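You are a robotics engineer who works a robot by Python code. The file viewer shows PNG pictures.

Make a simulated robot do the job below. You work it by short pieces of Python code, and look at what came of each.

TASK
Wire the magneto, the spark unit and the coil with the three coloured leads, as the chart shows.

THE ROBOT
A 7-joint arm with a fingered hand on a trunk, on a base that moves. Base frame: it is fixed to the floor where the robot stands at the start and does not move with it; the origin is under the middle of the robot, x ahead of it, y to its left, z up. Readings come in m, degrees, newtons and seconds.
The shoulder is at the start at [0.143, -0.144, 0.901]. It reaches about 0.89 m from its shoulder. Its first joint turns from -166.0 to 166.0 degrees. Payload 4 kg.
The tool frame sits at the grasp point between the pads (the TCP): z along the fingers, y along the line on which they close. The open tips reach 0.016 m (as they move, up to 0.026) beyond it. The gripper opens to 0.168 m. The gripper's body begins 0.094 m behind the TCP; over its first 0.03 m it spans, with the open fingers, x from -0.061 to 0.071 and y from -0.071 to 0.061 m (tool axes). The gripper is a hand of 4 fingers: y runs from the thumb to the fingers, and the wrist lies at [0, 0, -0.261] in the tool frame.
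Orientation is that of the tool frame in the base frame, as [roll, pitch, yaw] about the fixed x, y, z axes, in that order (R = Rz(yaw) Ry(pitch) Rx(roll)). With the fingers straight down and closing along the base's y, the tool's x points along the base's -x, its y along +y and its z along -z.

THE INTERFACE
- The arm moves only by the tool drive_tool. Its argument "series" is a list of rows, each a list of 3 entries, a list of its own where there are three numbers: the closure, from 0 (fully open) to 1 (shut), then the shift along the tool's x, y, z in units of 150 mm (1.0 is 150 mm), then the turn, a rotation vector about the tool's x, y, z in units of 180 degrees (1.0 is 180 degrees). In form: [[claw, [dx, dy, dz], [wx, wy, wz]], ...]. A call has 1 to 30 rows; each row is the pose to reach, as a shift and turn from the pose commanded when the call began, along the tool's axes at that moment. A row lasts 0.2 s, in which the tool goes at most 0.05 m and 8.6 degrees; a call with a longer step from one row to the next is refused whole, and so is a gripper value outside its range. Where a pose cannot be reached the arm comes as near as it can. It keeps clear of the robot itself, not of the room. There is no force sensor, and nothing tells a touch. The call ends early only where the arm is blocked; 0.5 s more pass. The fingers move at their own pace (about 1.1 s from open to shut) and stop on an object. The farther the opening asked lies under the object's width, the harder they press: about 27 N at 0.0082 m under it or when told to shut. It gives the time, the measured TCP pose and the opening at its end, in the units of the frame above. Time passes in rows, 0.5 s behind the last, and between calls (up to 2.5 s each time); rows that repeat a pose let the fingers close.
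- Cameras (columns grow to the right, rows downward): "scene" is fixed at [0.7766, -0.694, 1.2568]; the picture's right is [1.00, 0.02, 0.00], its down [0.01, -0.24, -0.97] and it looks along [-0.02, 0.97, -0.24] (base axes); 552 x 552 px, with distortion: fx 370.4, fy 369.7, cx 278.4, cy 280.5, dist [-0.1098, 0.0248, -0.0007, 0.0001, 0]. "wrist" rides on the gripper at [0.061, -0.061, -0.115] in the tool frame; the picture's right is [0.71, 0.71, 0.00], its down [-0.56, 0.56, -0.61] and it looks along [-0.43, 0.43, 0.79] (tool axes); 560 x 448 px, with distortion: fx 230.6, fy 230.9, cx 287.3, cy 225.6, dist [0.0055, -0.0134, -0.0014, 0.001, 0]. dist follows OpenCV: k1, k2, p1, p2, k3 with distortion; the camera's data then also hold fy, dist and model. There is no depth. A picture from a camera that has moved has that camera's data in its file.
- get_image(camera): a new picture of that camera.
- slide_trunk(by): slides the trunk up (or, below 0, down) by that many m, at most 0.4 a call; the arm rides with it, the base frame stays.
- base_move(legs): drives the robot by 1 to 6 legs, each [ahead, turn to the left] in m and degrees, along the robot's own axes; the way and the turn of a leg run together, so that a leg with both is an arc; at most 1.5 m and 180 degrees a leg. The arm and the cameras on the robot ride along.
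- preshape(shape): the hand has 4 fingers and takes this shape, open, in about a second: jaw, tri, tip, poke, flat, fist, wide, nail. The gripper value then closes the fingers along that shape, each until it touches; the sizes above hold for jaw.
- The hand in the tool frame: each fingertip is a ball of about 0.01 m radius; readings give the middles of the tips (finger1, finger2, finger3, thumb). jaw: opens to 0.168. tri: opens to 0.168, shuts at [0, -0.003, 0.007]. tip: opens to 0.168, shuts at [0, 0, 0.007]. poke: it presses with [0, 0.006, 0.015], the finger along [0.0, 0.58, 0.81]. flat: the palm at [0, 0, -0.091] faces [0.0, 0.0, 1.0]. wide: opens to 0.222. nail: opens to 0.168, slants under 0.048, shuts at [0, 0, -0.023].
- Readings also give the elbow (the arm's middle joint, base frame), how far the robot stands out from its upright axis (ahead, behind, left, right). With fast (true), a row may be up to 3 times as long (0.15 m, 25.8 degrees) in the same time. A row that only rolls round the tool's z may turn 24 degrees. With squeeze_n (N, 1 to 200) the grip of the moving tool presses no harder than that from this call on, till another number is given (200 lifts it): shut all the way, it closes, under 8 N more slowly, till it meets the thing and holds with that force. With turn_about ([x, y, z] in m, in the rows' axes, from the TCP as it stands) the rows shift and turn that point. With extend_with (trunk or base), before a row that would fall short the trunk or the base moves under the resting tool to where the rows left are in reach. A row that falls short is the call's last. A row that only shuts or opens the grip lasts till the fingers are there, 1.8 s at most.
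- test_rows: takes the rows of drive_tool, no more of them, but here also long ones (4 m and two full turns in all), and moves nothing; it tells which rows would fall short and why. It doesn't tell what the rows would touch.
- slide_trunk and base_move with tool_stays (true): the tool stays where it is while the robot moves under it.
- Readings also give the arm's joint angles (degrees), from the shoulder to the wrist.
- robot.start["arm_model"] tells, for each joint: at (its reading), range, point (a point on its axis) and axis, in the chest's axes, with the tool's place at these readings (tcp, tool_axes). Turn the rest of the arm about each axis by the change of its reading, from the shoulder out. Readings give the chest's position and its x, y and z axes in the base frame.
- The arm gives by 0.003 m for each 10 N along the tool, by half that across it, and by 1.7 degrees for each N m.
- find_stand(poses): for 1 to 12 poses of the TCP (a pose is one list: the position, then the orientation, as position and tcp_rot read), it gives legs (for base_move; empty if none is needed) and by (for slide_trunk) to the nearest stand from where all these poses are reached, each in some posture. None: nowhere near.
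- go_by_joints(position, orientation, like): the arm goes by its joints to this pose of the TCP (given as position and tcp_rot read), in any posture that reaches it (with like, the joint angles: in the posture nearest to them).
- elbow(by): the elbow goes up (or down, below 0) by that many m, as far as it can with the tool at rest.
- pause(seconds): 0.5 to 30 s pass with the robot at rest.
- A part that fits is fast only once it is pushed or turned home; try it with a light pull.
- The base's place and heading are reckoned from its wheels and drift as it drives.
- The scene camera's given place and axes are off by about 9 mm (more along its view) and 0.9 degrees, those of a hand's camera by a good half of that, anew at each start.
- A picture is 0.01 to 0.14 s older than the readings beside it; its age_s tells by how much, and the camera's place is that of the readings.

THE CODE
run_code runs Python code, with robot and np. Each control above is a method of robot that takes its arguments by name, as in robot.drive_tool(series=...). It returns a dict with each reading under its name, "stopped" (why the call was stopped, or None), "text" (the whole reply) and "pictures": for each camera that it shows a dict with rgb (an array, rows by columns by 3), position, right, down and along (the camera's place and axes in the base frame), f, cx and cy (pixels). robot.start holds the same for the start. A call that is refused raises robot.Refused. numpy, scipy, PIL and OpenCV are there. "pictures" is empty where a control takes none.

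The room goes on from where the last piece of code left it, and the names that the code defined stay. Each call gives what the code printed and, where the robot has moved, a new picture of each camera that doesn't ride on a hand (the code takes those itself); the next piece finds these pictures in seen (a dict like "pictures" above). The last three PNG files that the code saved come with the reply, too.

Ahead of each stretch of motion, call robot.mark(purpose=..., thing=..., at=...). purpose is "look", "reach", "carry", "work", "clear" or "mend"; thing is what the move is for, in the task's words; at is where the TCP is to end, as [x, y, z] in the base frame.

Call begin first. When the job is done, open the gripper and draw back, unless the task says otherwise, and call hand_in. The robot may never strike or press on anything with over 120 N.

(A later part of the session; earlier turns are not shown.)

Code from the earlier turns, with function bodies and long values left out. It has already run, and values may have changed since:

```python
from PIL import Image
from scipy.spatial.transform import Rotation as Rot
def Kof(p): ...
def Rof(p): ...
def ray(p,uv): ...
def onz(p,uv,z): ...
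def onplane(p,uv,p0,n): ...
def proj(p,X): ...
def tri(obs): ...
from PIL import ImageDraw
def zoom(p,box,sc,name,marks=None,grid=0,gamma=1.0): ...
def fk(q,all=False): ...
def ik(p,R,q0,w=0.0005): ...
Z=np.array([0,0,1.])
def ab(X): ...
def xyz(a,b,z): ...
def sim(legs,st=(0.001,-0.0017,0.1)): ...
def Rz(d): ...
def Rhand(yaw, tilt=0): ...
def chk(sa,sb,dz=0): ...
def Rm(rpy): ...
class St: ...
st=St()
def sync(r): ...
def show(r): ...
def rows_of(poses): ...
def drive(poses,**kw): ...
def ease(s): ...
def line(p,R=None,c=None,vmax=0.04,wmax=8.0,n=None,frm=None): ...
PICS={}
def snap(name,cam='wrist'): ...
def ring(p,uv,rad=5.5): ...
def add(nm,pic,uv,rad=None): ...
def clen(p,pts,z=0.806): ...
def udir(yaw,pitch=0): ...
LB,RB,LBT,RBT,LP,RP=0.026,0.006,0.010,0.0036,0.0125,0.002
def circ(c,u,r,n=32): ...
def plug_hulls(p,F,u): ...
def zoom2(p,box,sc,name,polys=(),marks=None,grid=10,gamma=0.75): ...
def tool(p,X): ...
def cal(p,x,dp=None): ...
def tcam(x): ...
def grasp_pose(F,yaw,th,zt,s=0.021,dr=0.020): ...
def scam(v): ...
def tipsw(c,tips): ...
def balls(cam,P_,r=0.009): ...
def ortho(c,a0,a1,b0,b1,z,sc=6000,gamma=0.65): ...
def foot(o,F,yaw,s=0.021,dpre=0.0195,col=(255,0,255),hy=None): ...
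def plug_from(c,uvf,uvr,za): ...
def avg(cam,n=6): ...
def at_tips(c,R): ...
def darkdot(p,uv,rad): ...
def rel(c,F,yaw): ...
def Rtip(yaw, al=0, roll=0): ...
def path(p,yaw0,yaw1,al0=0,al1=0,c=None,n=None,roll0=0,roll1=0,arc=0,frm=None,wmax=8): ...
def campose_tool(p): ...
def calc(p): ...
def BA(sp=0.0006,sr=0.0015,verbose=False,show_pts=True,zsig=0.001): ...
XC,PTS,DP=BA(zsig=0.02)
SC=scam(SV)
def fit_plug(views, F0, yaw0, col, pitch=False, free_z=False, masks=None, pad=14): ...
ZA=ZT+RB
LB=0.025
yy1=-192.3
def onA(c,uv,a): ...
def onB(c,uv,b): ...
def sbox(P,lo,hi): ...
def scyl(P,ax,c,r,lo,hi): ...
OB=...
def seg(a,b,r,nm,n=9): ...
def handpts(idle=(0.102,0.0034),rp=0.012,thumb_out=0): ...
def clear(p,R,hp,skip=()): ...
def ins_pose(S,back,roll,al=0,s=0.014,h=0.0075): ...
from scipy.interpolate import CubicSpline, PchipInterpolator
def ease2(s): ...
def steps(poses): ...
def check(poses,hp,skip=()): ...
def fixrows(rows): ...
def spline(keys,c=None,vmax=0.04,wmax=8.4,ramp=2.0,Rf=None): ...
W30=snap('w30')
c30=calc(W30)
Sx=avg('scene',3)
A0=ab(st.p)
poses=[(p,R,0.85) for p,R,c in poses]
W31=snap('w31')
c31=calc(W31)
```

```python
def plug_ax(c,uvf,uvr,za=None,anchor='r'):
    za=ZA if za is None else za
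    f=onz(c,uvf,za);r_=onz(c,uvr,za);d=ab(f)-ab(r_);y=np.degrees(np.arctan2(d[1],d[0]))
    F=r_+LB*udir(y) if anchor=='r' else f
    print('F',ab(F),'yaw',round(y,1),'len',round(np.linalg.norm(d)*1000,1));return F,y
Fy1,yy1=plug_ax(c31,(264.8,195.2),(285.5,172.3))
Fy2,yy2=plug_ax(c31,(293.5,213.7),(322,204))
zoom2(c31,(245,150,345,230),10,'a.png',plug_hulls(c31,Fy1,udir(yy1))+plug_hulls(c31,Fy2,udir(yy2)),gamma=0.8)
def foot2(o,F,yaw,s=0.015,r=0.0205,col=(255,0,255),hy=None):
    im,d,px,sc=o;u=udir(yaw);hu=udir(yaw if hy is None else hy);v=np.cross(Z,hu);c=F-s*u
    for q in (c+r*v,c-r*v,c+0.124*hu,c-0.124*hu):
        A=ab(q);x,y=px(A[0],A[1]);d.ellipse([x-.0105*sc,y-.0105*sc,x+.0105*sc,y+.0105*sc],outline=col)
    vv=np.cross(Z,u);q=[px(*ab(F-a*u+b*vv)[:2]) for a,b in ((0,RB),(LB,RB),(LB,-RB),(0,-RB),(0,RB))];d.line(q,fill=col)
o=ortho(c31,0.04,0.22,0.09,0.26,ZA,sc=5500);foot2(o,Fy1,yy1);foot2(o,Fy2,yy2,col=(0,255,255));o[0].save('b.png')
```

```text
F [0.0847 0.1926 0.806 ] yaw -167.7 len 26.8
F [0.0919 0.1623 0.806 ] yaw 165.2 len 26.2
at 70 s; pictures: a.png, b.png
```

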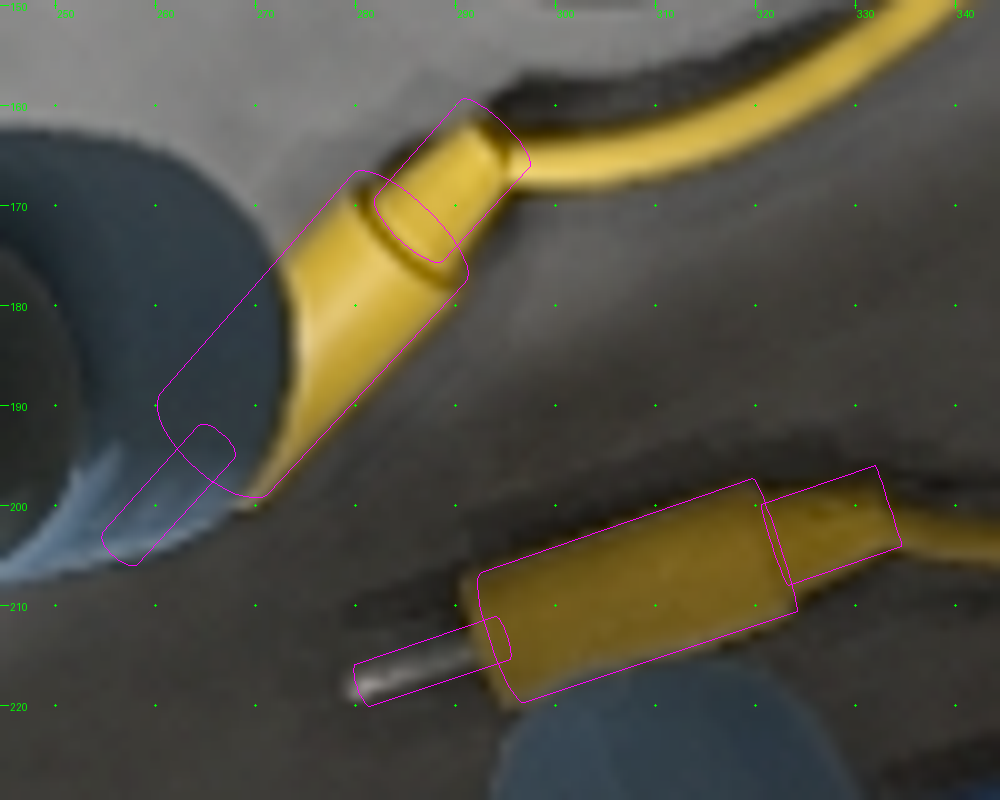

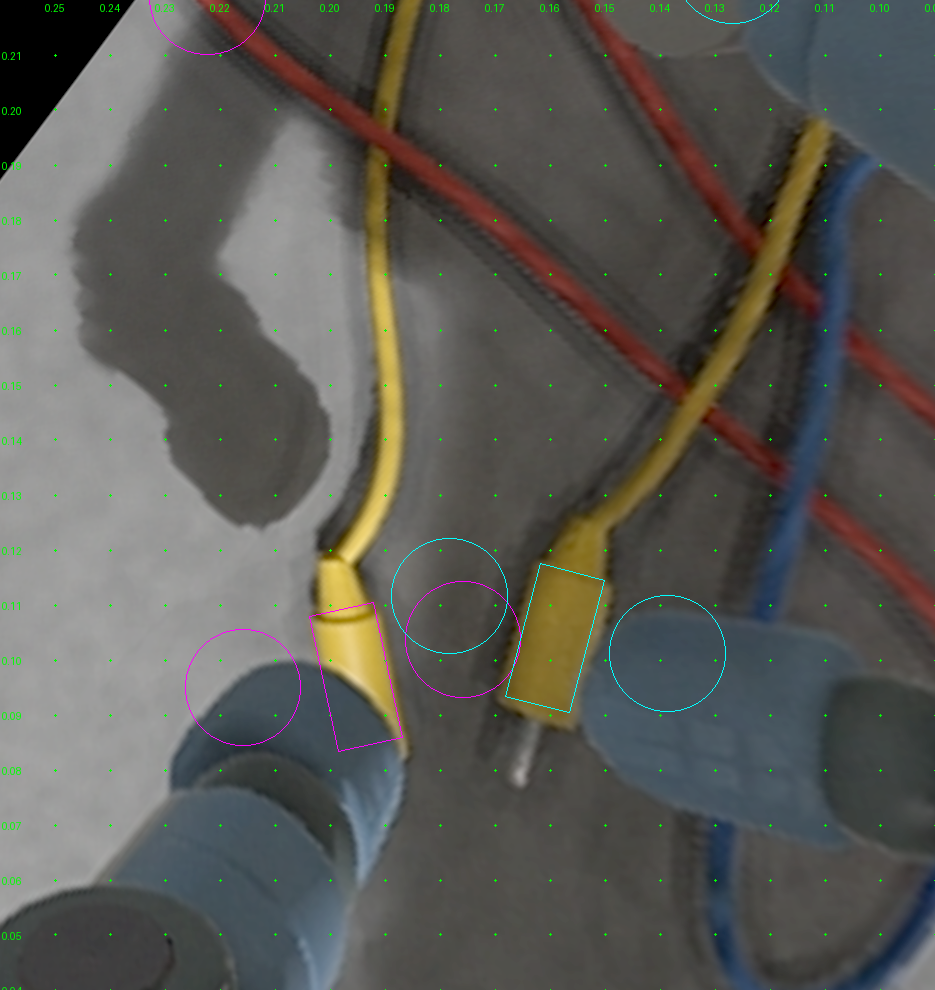

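```python
LB=0.026;LP=0.0128
yy1=-167.0;Fy1=xyz(0.0838,0.1927,ZA)
P1=Fy1-0.015*udir(yy1);R=Rtip(yy1,0);bias=np.array([0.0014,0,0])
pe=np.r_[P1[:2],0.8185]+bias
robot.mark(purpose='reach',thing='yellow lead, first plug',at=pe.tolist())
poses=line(pe+0.004*Z,R,0.875,vmax=0.02);poses=[(p,R_,0.875) for p,R_,c in poses]+[(pe,R,0.875),(pe,R,0.875),(pe,R,1.0),(pe,R,1.0),(pe,R,1.0)]
r=drive(poses,squeeze_n=5)
W32=snap('w32');c32=calc(W32)
zoom2(c32,(230,160,340,270),8,'a.png',plug_hulls(c32,Fy1,udir(yy1)),gamma=0.7)
r=drive([(pe,R,1.0)]*3,squeeze_n=15)
W33=snap('w33')
zoom2(W33,(230,160,340,270),8,'b.png',plug_hulls(c32,Fy1,udir(yy1)),gamma=0.7)
```

```text
t 73.2 stopped None pos [0.9853 0.374  0.82  ] ab [0.0984 0.1969 0.82  ] rot [-180.0, 0.1, 37.4] w 0.0048
  q [81.7, -77.3, 15.0, 112.2, 0.0, 52.9, 72.5] tips [[0.1065, 0.0, 0.0013], [-0.0004, 0.0127, 0.0076], [-0.1059, -0.0001, 0.0007], [-0.001, -0.0116, 0.007]]
  err mm [-1.7  0.8  1.5] deg [-0.06  0.08 -0.  ]
t 73.9 stopped None pos [0.9853 0.374  0.82  ] ab [0.0984 0.1969 0.82  ] rot [-180.0, 0.1, 37.4] w 0.0048
  q [81.7, -77.3, 15.0, 112.2, 0.0, 52.9, 72.5] tips [[0.1131, -0.0002, -0.0042], [-0.0004, 0.0127, 0.0076], [-0.1123, 0.0004, -0.0041], [-0.001, -0.0116, 0.007]]
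  err mm [-1.7  0.8  1.5] deg [-0.06  0.08 -0.  ]
at 74 s; pictures: scene, a.png, b.png
```

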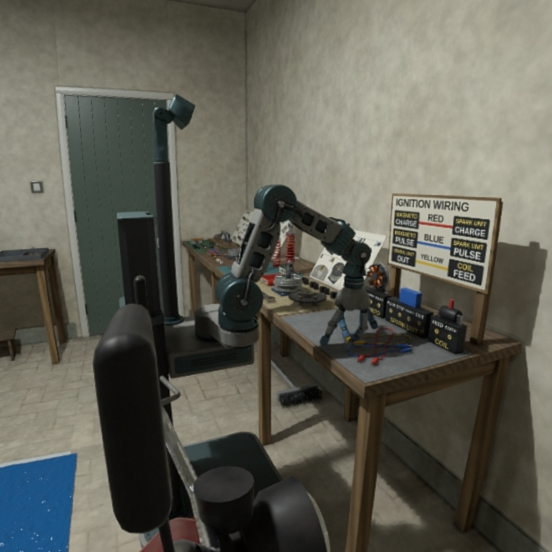

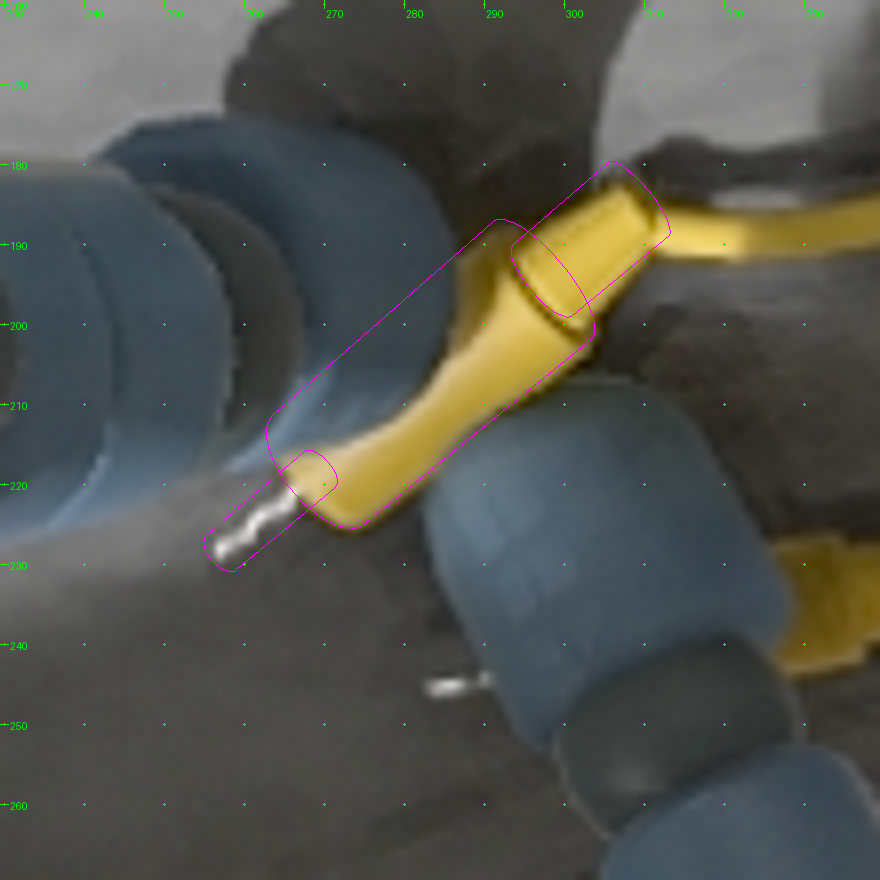

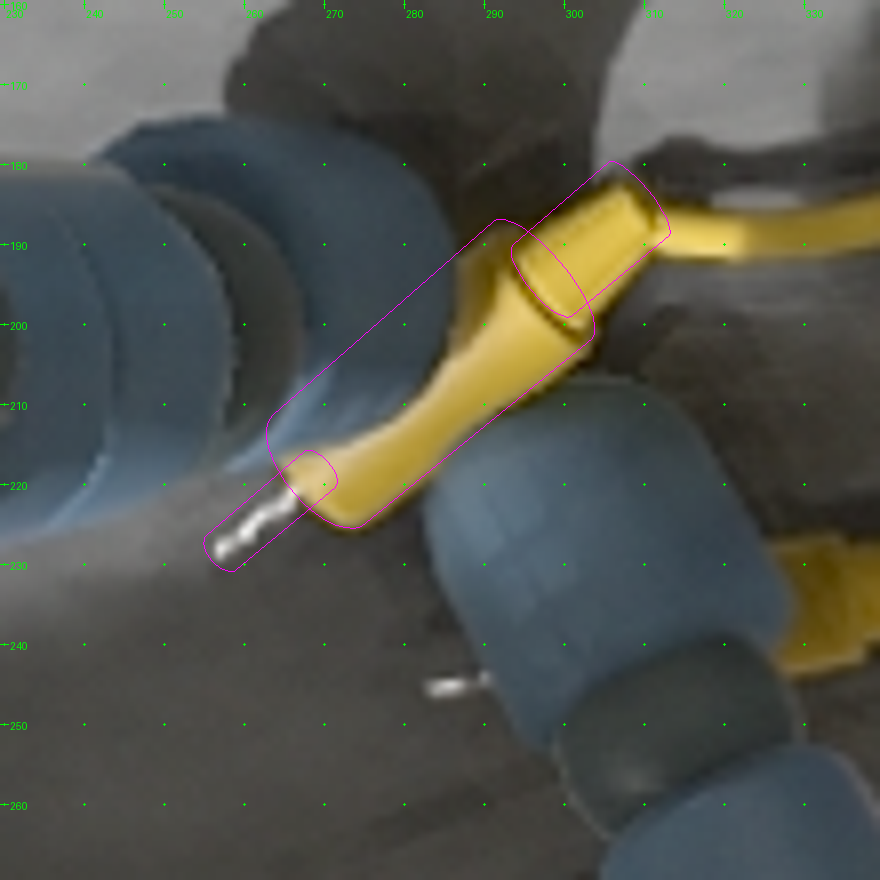

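```python
robot.mark(purpose='carry',thing='yellow lead, first plug to spark unit OUT',at=xyz(0.305,0.136,0.858).tolist())
r=drive([(pe,R,1.0),(pe,R,1.0),(pe+0.005*Z,R,1.0),(pe+0.011*Z,R,1.0),(pe+0.016*Z,R,1.0)],squeeze_n=25)
W34=snap('w34')
zoom2(W34,(230,160,340,270),8,'b.png',plug_hulls(c32,Fy1,udir(yy1)),gamma=0.7)
```

```text
t 75.2 stopped None pos [0.9846 0.3723 0.8342] ab [0.0971 0.1957 0.8342] rot [179.9, 0.1, 37.3] w 0.0048
  q [81.3, -76.9, 13.2, 111.5, 0.2, 55.5, 72.4] tips [[0.1163, -0.0003, -0.0076], [0.0005, 0.0126, 0.0072], [-0.1157, -0.0004, -0.0076], [-0.001, -0.0116, 0.007]]
  err mm [-2.4 -0.9 -0.3] deg [-0.14  0.02 -0.1 ]
at 75 s; pictures: scene, b.png
```

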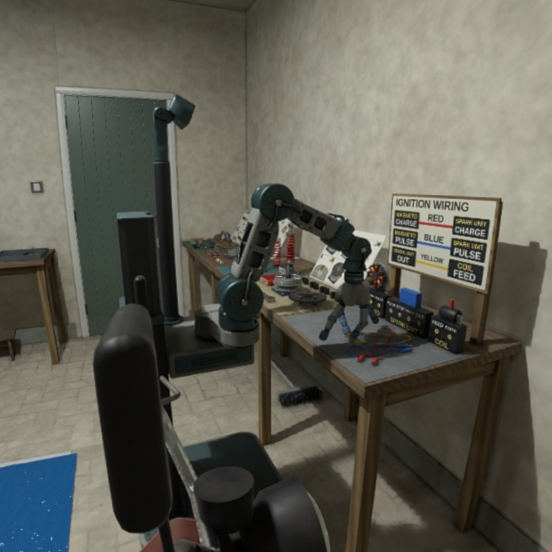

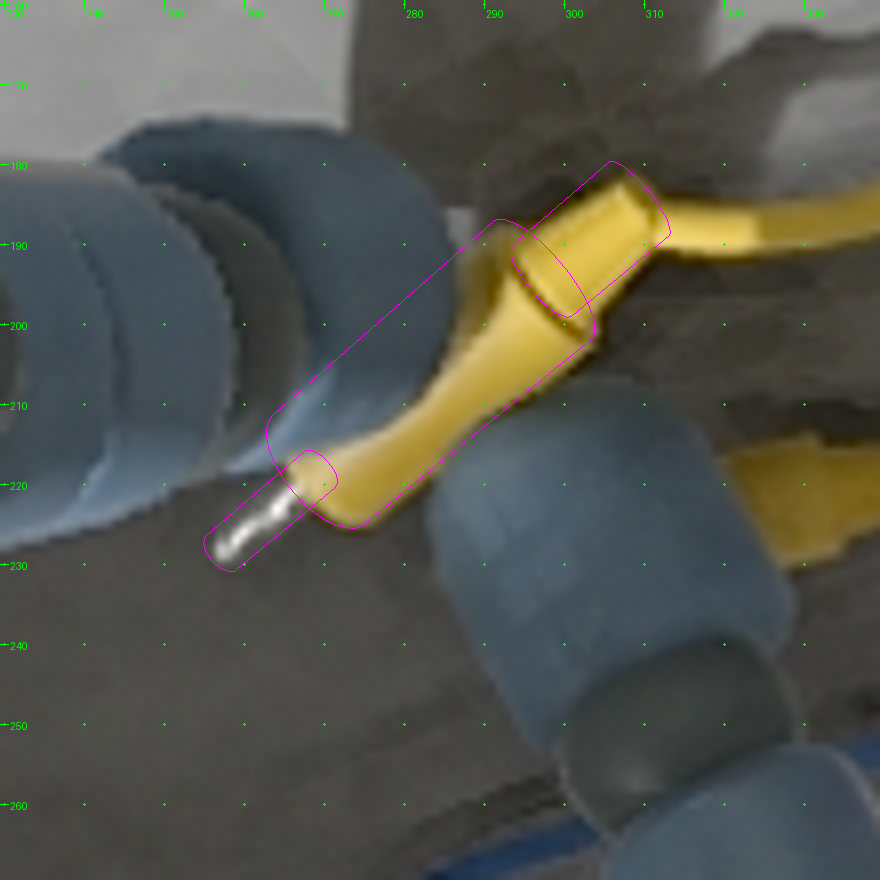

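```python
A0=ab(st.p)
robot.mark(purpose='carry',thing='yellow lead, first plug to coil FEED',at=xyz(0.305,0.06,0.858).tolist())
poses=spline([(0,*A0,yy1,0,0),(0.5,0.092,0.182,0.846,-130,0,0),(1,0.105,0.155,0.855,-85,0,0)],wmax=7.5)
r=drive(poses)
W35=snap('w35');zoom(W35,(0,0,560,448),2.2,'a.png',grid=40)
Sx=avg('scene',3);zoom(Sx,(300,270,450,380),7,'b.png',grid=10,gamma=0.65)
```

```text
t 78.1 stopped None pos [1.0072 0.3388 0.8563] ab [0.1038 0.1558 0.8563] rot [-179.8, -0.1, 119.3] w 0.0002
  q [87.2, -77.2, 17.2, 101.9, -0.1, 61.1, -14.9] tips [[0.097, 0.0, 0.0053], [0.0004, 0.0065, 0.0053], [-0.0984, 0.0002, 0.0051], [-0.0006, -0.0052, 0.0061]]
  err mm [-1.4  0.3  1.3] deg [-0.01  0.22 -0.1 ]
at 78 s; pictures: scene, a.png, b.png
```

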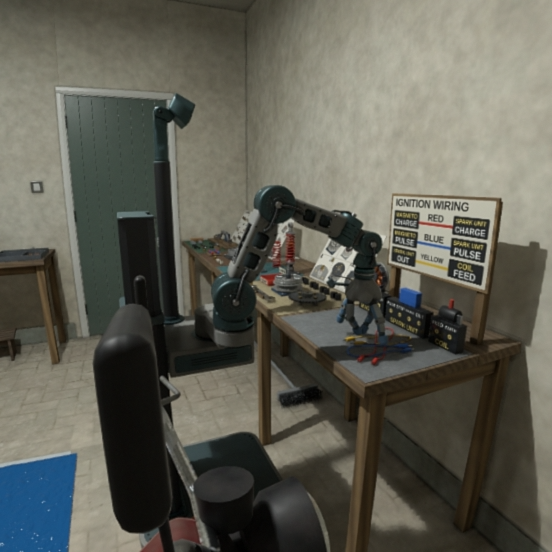

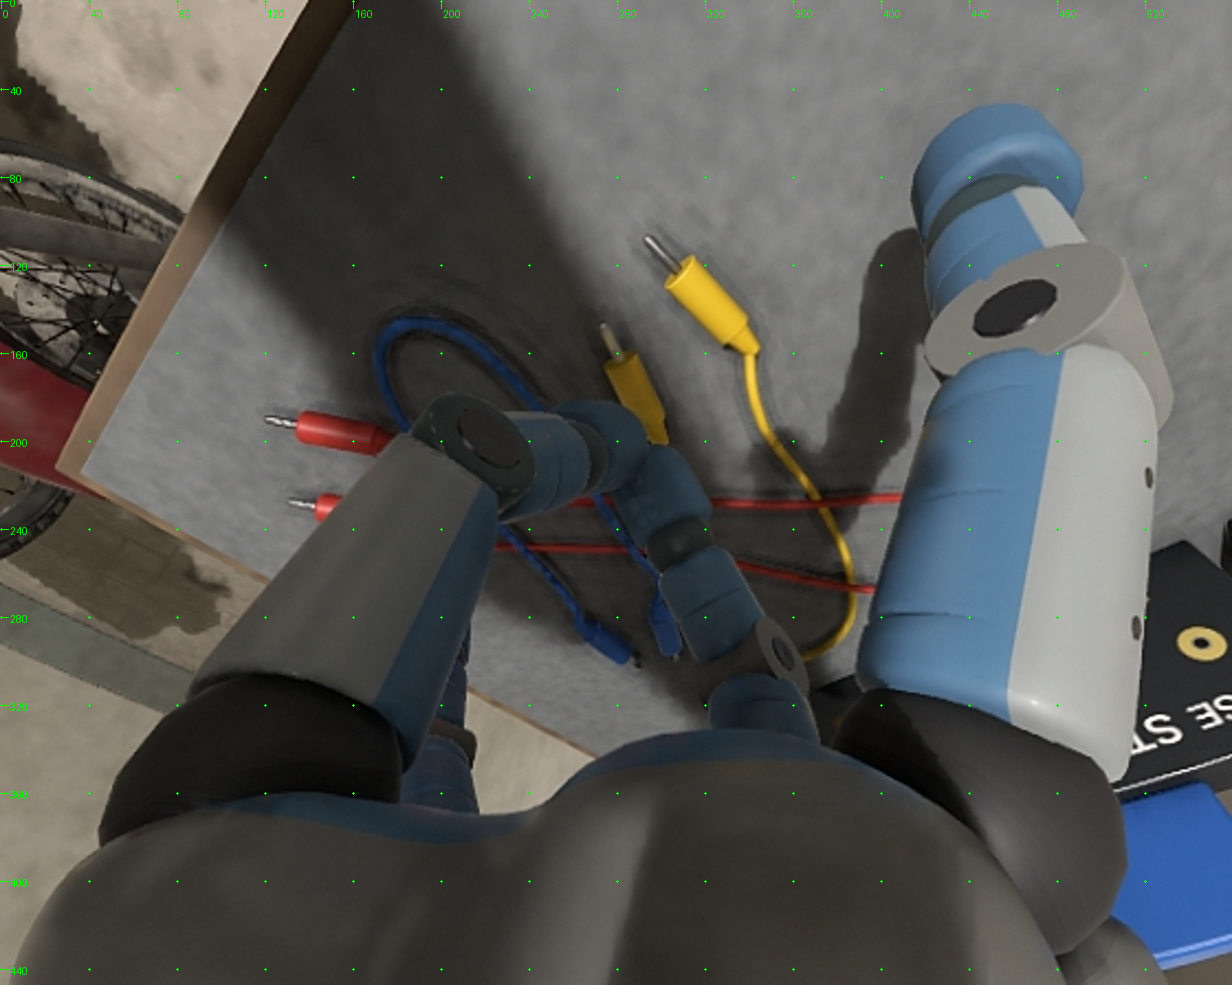

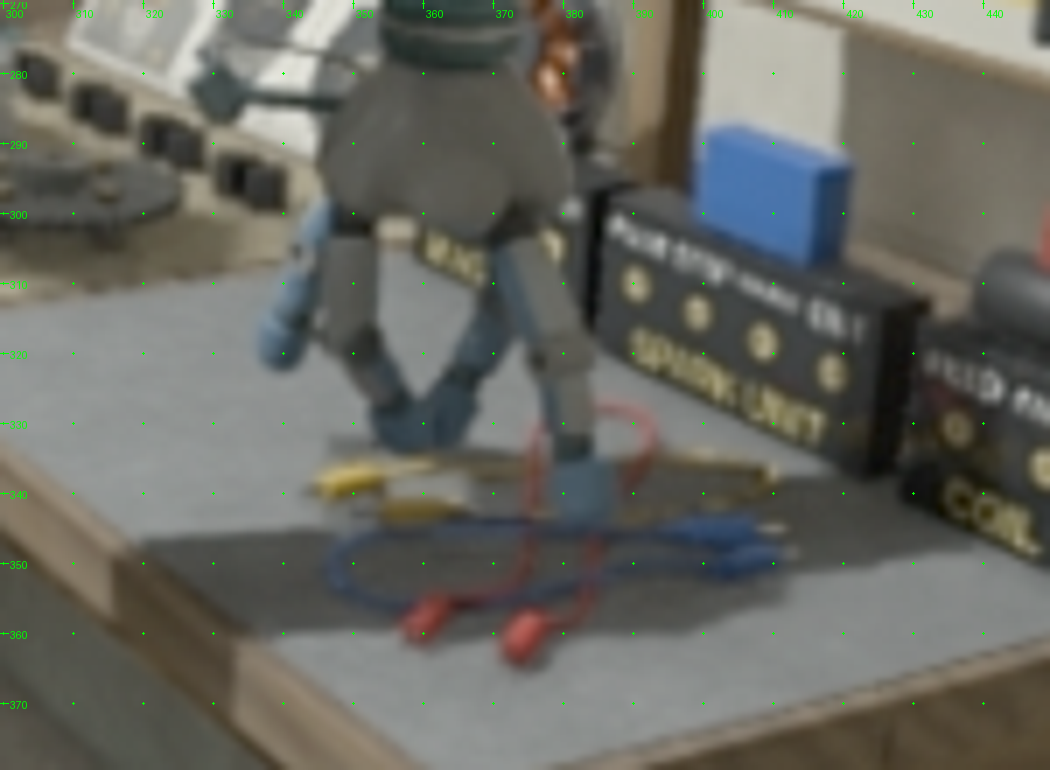

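```python
c35=calc(W35)
zoom(c35,(260,95,380,215),8,'a.png',grid=10,gamma=0.8)
F_,y_=plug_ax(c35,(309.3,123.5),(333.5,148))
zoom2(c35,(260,95,380,215),8,'a.png',plug_hulls(c35,Fy1,udir(yy1))+plug_hulls(c35,Fy2,udir(yy2)),gamma=0.8)
o=ortho(c35,0.0,0.31,0.02,0.30,ZA-0.002,sc=3300);foot2(o,Fy1,yy1);o[0].save('b.png')
r=robot.pause(seconds=0.5);show(r);st.last=r
```

```text
F [0.0815 0.1942 0.806 ] yaw -172.1 len 24.2
t 78.6 stopped None pos [1.0071 0.3389 0.8564] ab [0.1038 0.156  0.8564] rot [-179.8, -0.1, 119.2] w 0.0002
  q [87.2, -77.2, 17.2, 102.0, 0.0, 61.0, -14.8] tips [[0.097, 0.0, 0.0053], [0.0004, 0.0065, 0.0053], [-0.0976, 0.0005, 0.0049], [-0.0006, -0.0052, 0.0061]]
at 79 s; pictures: scene, a.png, b.png
```

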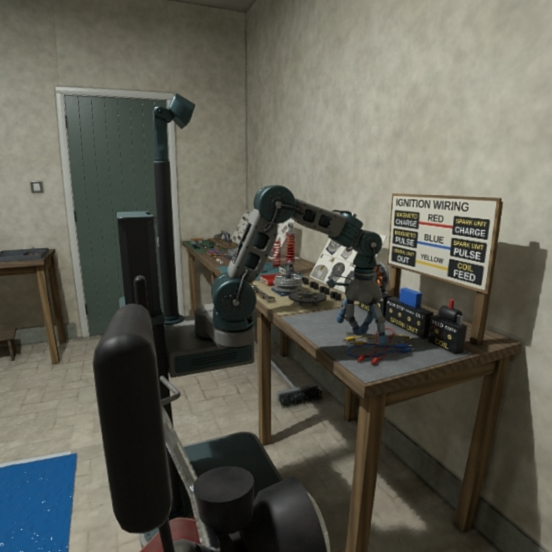

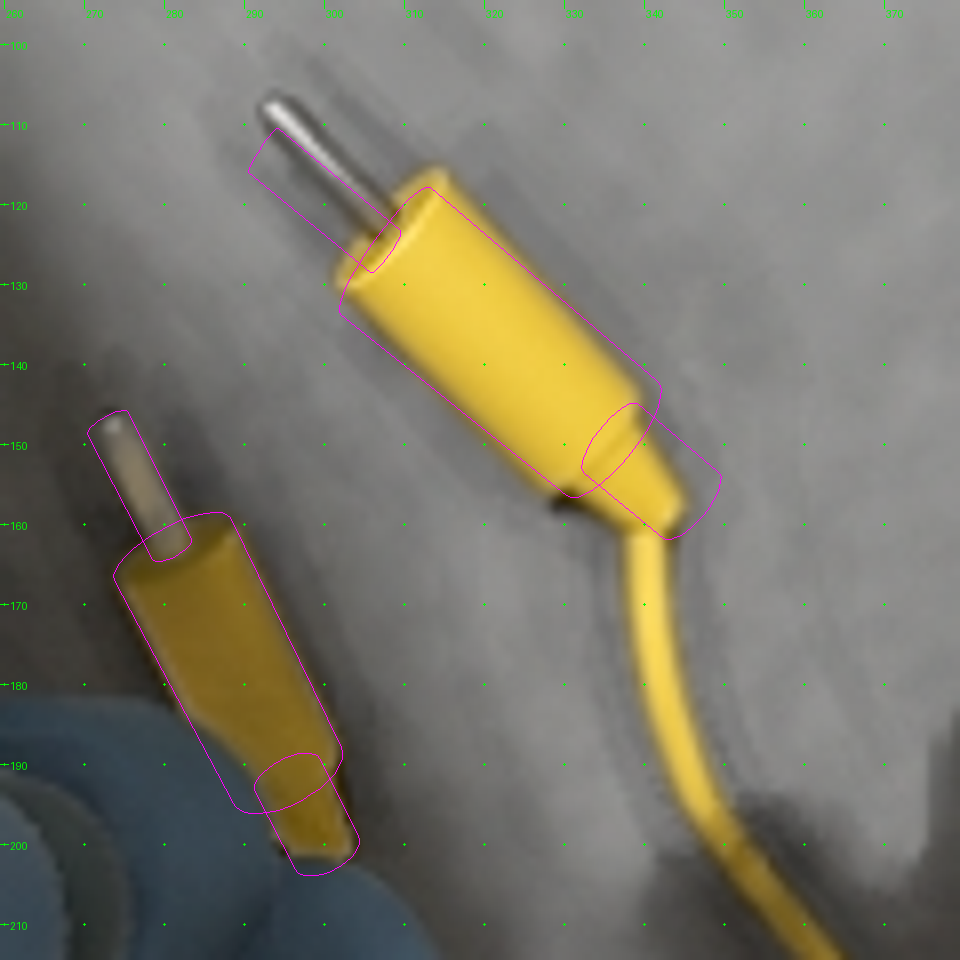

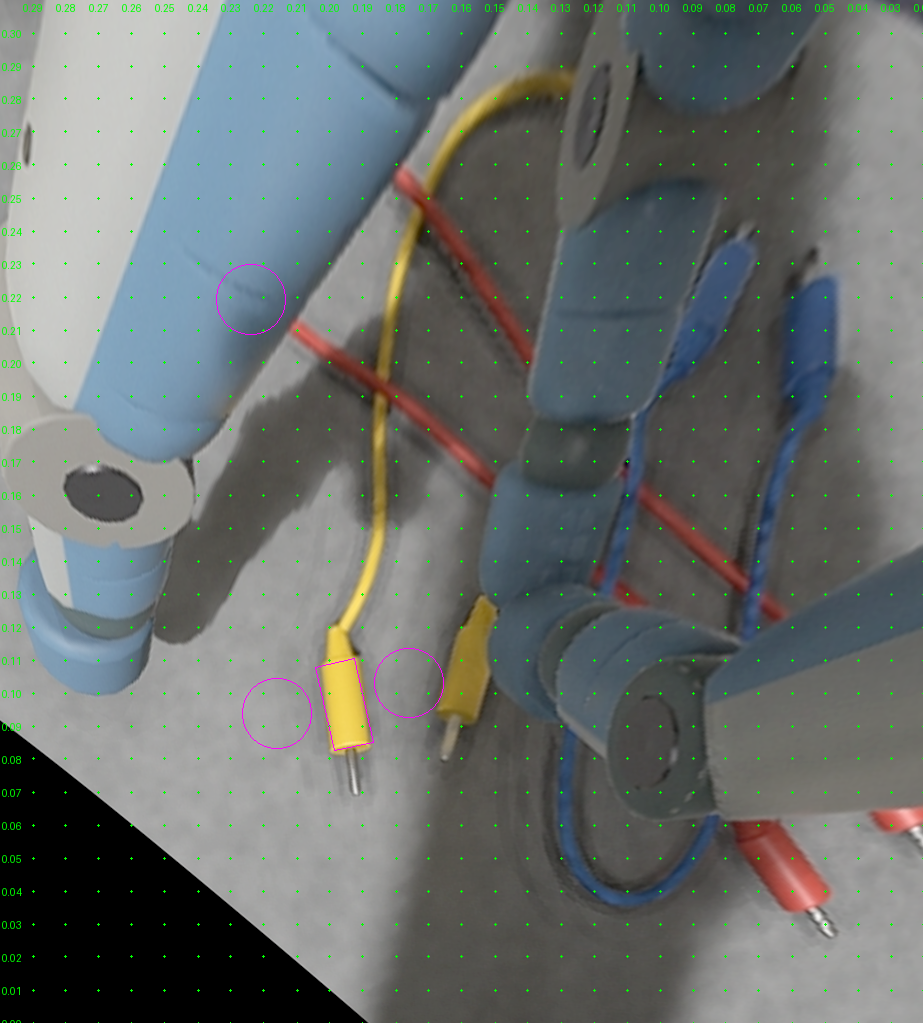

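```python
import inspect
for k in ['w20','w21','w22','w23','w24','w25','w26','w27','w27b','w28','w29','w30','w31','w32','w33','w34','w35']:
    p=PICS[k]; print(k,np.round(ab(p['tcp']),4),np.round((p['tips']-p['tcp'])@p['Rt'],4).tolist())
ims=[]
for k in ['w27','w28','w29','w32','w33','w34']:
    im=Image.fromarray(PICS[k]['rgb']).crop((225,170,365,310)).resize((560,560),Image.BICUBIC); ImageDraw.Draw(im).text((5,5),k,fill=(255,255,0)); ims.append(np.array(im))
Image.fromarray(np.vstack([np.hstack(ims[:3]),np.hstack(ims[3:])])).save('a.png')
W36=snap('w36'); Image.fromarray(W36['rgb']).resize((1120,896),Image.BICUBIC).save('b.png')
S36=robot.get_image(camera='scene')['pictures']['scene']; Image.fromarray(S36['rgb']).resize((1104,1104),Image.BICUBIC).save('c.png')
```

```text
w20 [0.181  0.0563 0.8294] [[0.8273, -0.717, 0.8788], [0.8499, -0.7076, 0.8791], [0.8574, -0.7316, 0.8809], [0.834, -0.7401, 0.8807]]
w21 [0.1894 0.0567 0.8203] [[0.873, -0.7091, 0.8454], [0.8948, -0.7002, 0.8452], [0.9041, -0.7231, 0.8436], [0.8808, -0.7292, 0.8448]]
w22 [0.1906 0.0555 0.8308] [[0.8726, -0.7081, 0.8531], [0.896, -0.6991, 0.8536], [0.9055, -0.7228, 0.8546], [0.8819, -0.7324, 0.8537]]
w23 [0.1683 0.0713 0.8914] [[0.8628, -0.5495, 0.8994], [1.0025, -0.4931, 0.8839], [1.0918, -0.6157, 0.9], [0.9519, -0.6712, 0.8851]]
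w24 [0.1682 0.0714 0.8914] [[0.8584, -0.5481, 0.9043], [0.9832, -0.5614, 0.9154], [1.0969, -0.6171, 0.9046], [0.9722, -0.6014, 0.9146]]
w25 [0.105  0.2002 0.8645] [[-0.9207, 0.205, 0.8783], [-1.0383, 0.1614, 0.8599], [-1.1649, 0.1588, 0.8788], [-1.0467, 0.2024, 0.8606]]
w26 [0.1103 0.1991 0.8195] [[-0.93, 0.1874, 0.8333], [-1.0474, 0.1415, 0.8163], [-1.1733, 0.1366, 0.8338], [-1.0559, 0.1824, 0.8156]]
w27 [0.1088 0.1999 0.8208] [[-0.9302, 0.1891, 0.8323], [-1.0487, 0.15, 0.8133], [-1.1733, 0.1379, 0.8326], [-1.0546, 0.1799, 0.8133]]
w27b [0.1088 0.1999 0.8208] [[-0.9302, 0.1891, 0.8323], [-1.0487, 0.15, 0.8133], [-1.1733, 0.1379, 0.8326], [-1.0546, 0.1799, 0.8133]]
w28 [0.1086 0.2004 0.8318] [[-0.9433, 0.1855, 0.8372], [-1.0447, 0.1515, 0.8315], [-1.1505, 0.1409, 0.8366], [-1.0497, 0.1749, 0.8318]]
w29 [0.1085 0.2005 0.8317] [[-0.9467, 0.1842, 0.8336], [-1.0446, 0.1516, 0.8314], [-1.146, 0.1421, 0.8346], [-1.0497, 0.1749, 0.8317]]
w30 [0.2816 0.1368 0.9082] [[1.1329, 0.0041, 0.9148], [1.2319, 0.0576, 0.9091], [1.3276, 0.0922, 0.9157], [1.2388, 0.0433, 0.9074]]
w31 [0.1071 0.1956 0.8609] [[-0.9336, -0.1423, 0.8775], [-1.0277, -0.2263, 0.8577], [-1.1437, -0.2736, 0.8769], [-1.0505, -0.1883, 0.8574]]
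w32 [0.0984 0.1969 0.82  ] [[-0.9239, -0.2367, 0.8203], [-1.0011, -0.3117, 0.8141], [-1.0927, -0.3656, 0.8212], [-1.0163, -0.2927, 0.8148]]
w33 [0.0984 0.1969 0.82  ] [[-0.9187, -0.2325, 0.8258], [-1.0011, -0.3117, 0.8141], [-1.0974, -0.3699, 0.826], [-1.0163, -0.2927, 0.8148]]
w34 [0.0971 0.1957 0.8342] [[-0.915, -0.2313, 0.843], [-0.9994, -0.3117, 0.8282], [-1.0996, -0.3718, 0.8431], [-1.0152, -0.2933, 0.8285]]
w35 [0.1038 0.1558 0.8563] [[0.1485, -0.9566, 0.8546], [0.2014, -1.0376, 0.855], [0.2443, -1.1269, 0.8556], [0.1917, -1.0442, 0.8542]]
at 79 s; pictures: a.png, b.png, c.png
```

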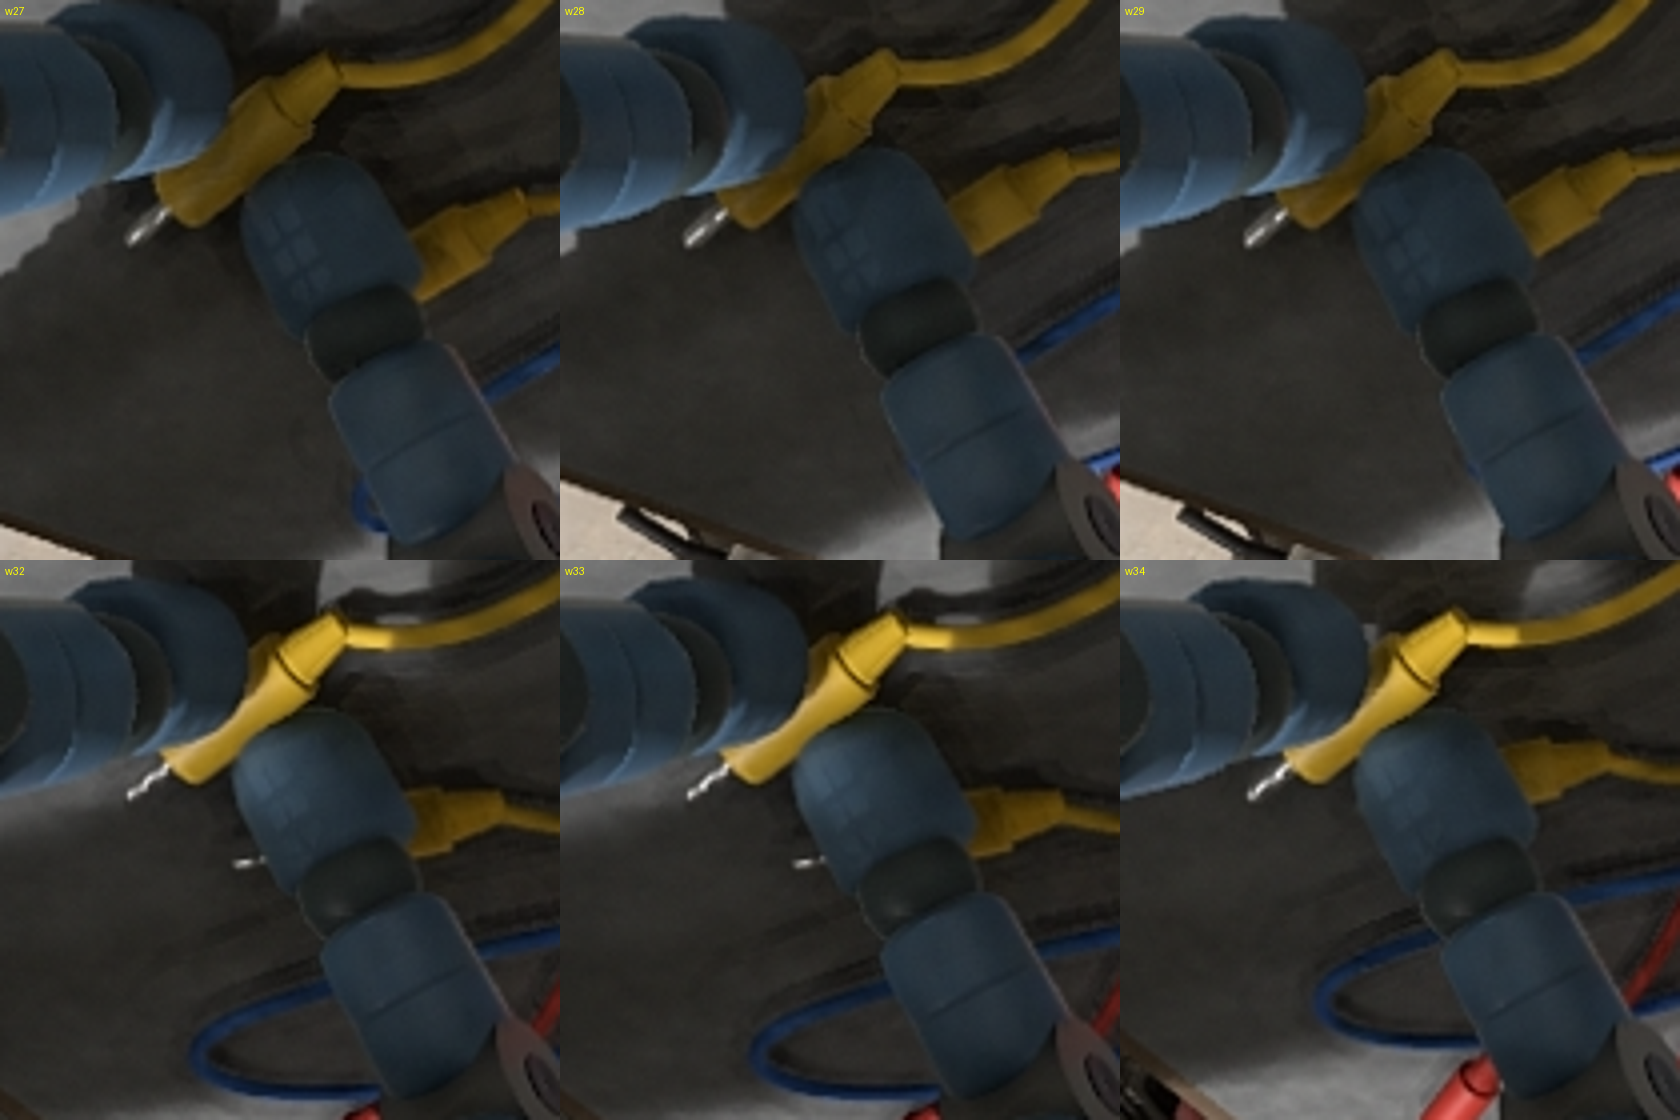

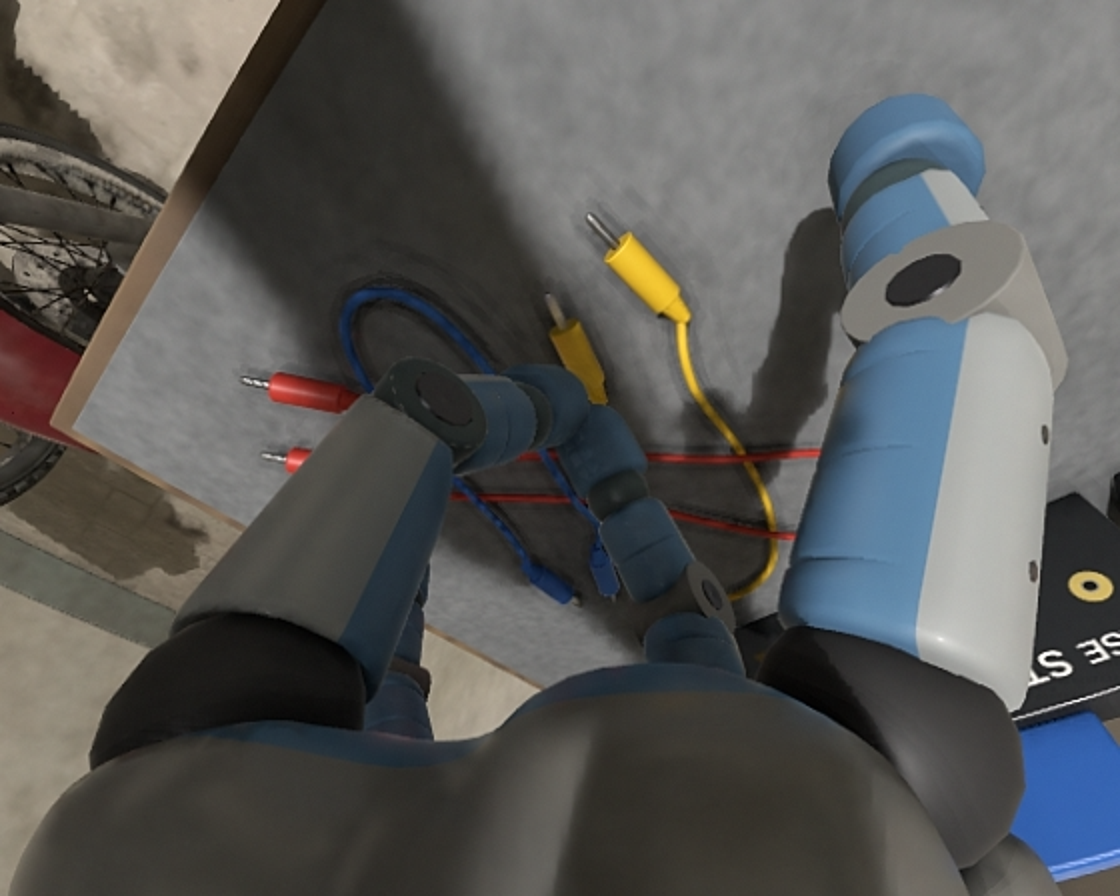

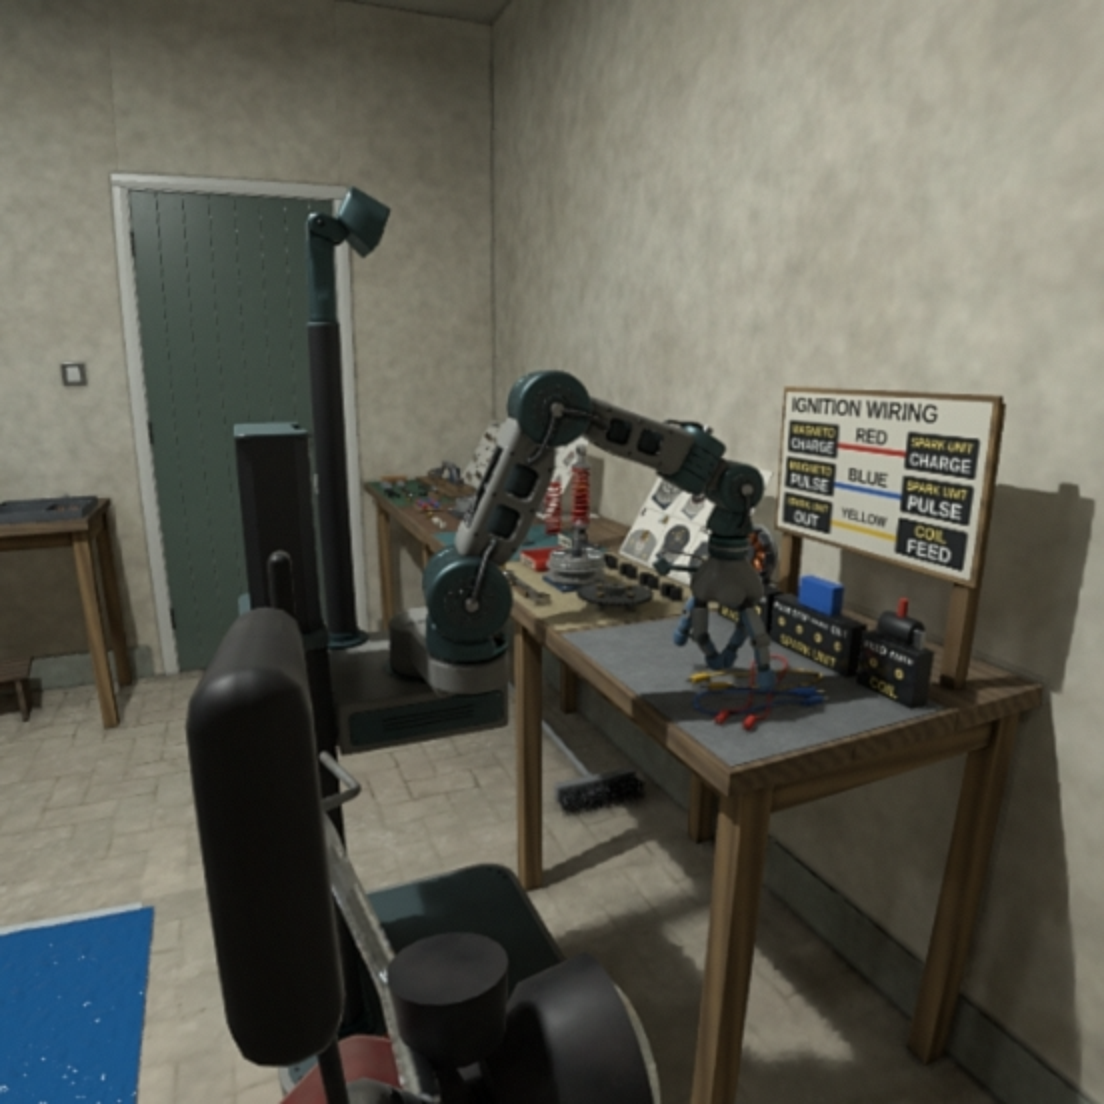

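```python
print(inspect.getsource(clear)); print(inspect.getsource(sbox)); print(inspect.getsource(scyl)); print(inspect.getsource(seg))
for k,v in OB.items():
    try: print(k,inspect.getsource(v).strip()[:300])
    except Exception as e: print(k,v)
for k in ['w23','w24','w25','w26','w27','w28','w29','w31','w32','w33','w34','w35']: print(k,PICS[k]['tips'].tolist())
print(robot.start['arm_model'])
zoom(PICS['w24'],(150,100,450,400),3.5,'a.png',gamma=0.7)
zoom(PICS['w23'],(0,0,560,448),2,'b.png',gamma=0.7)
```

```text
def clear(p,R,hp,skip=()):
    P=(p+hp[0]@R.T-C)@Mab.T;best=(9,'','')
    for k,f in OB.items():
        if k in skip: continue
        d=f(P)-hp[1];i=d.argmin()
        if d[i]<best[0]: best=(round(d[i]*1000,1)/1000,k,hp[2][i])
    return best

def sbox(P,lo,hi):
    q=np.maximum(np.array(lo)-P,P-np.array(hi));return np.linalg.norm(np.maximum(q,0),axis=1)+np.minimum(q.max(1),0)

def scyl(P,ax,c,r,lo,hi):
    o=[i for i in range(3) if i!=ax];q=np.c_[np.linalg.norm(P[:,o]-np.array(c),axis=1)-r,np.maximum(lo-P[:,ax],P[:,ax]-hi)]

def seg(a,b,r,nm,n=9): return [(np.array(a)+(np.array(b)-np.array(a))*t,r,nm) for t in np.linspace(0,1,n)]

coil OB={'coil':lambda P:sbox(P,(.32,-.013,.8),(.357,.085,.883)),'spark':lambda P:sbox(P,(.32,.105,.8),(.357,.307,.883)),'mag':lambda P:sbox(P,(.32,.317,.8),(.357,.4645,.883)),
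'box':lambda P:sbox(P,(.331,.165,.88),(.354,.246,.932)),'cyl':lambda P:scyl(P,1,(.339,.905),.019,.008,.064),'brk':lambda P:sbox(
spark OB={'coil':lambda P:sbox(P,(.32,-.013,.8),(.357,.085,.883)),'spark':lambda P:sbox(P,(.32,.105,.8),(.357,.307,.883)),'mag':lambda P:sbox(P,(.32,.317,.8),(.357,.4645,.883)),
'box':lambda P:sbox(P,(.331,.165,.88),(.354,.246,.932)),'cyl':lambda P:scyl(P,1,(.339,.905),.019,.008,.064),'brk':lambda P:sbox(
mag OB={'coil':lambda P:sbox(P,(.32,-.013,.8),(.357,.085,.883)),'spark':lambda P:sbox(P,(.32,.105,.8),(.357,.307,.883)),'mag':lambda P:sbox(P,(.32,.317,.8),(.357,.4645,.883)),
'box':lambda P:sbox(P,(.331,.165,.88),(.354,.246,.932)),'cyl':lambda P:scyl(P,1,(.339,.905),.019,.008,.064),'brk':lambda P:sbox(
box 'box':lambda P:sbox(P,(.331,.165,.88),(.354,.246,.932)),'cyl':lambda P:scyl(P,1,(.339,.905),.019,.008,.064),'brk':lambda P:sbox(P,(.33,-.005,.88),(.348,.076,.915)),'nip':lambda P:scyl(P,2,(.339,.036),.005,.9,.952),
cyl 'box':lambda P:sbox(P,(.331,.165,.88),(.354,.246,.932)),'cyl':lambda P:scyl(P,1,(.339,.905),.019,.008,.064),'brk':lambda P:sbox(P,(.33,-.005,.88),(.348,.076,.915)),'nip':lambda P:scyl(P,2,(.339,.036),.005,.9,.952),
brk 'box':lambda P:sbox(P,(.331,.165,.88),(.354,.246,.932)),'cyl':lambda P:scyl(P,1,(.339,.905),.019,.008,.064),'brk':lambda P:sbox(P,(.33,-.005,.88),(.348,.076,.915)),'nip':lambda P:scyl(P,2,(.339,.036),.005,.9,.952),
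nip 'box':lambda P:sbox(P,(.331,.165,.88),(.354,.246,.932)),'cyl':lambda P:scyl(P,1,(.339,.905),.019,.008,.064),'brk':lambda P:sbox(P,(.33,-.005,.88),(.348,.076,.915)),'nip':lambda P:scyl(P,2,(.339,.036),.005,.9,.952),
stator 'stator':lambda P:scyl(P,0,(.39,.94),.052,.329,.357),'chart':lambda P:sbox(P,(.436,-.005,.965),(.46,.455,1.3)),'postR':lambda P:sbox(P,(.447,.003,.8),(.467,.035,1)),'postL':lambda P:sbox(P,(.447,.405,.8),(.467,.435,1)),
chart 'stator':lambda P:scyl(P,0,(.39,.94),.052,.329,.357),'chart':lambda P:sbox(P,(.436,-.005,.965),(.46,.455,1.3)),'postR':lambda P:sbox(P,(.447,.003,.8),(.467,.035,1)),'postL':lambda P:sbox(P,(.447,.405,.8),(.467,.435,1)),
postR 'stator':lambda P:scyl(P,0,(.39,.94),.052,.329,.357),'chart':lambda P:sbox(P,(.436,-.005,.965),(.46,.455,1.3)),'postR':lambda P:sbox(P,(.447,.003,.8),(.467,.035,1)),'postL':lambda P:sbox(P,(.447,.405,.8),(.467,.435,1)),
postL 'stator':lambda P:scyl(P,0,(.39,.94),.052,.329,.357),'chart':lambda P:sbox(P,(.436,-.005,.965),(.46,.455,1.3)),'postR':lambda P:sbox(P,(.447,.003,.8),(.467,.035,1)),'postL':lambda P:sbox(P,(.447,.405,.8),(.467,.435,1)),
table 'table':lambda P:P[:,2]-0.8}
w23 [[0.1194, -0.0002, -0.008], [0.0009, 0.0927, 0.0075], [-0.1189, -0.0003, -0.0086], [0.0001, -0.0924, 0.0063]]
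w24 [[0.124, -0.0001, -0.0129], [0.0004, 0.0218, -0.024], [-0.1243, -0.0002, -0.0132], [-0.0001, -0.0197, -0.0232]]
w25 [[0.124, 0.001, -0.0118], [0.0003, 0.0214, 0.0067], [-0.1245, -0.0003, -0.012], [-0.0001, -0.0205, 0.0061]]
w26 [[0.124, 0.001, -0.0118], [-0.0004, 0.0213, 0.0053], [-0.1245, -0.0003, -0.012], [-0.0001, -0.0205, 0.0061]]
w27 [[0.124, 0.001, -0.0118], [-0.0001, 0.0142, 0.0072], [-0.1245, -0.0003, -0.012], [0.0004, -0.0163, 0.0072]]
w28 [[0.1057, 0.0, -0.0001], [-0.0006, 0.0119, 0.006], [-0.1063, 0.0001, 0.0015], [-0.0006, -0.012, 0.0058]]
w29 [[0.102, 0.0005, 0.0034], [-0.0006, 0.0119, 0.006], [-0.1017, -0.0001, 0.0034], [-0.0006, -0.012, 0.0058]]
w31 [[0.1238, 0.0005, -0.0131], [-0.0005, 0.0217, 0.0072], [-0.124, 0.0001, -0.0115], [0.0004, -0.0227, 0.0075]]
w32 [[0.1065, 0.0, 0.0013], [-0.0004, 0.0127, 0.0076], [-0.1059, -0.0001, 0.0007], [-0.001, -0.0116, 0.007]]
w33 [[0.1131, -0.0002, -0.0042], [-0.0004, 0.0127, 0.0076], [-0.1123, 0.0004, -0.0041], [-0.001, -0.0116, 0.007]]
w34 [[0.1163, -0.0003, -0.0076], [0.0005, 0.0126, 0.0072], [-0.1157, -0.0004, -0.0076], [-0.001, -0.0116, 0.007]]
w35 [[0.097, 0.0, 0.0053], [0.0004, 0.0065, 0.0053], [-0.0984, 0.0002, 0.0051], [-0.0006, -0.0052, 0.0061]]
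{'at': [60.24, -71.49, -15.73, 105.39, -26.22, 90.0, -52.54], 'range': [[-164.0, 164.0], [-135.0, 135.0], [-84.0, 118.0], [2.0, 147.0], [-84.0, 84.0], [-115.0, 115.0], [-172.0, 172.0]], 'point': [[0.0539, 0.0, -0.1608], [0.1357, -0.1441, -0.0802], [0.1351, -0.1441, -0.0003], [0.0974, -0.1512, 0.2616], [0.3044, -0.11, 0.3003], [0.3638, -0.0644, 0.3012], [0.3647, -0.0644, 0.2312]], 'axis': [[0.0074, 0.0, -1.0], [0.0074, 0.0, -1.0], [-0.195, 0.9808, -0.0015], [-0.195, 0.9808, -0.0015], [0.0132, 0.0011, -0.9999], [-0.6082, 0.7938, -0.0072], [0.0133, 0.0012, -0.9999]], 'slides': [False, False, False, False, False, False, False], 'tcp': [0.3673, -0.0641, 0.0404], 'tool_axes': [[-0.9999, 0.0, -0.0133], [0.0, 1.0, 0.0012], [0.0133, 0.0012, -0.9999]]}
at 79 s; pictures: a.png, b.png
```

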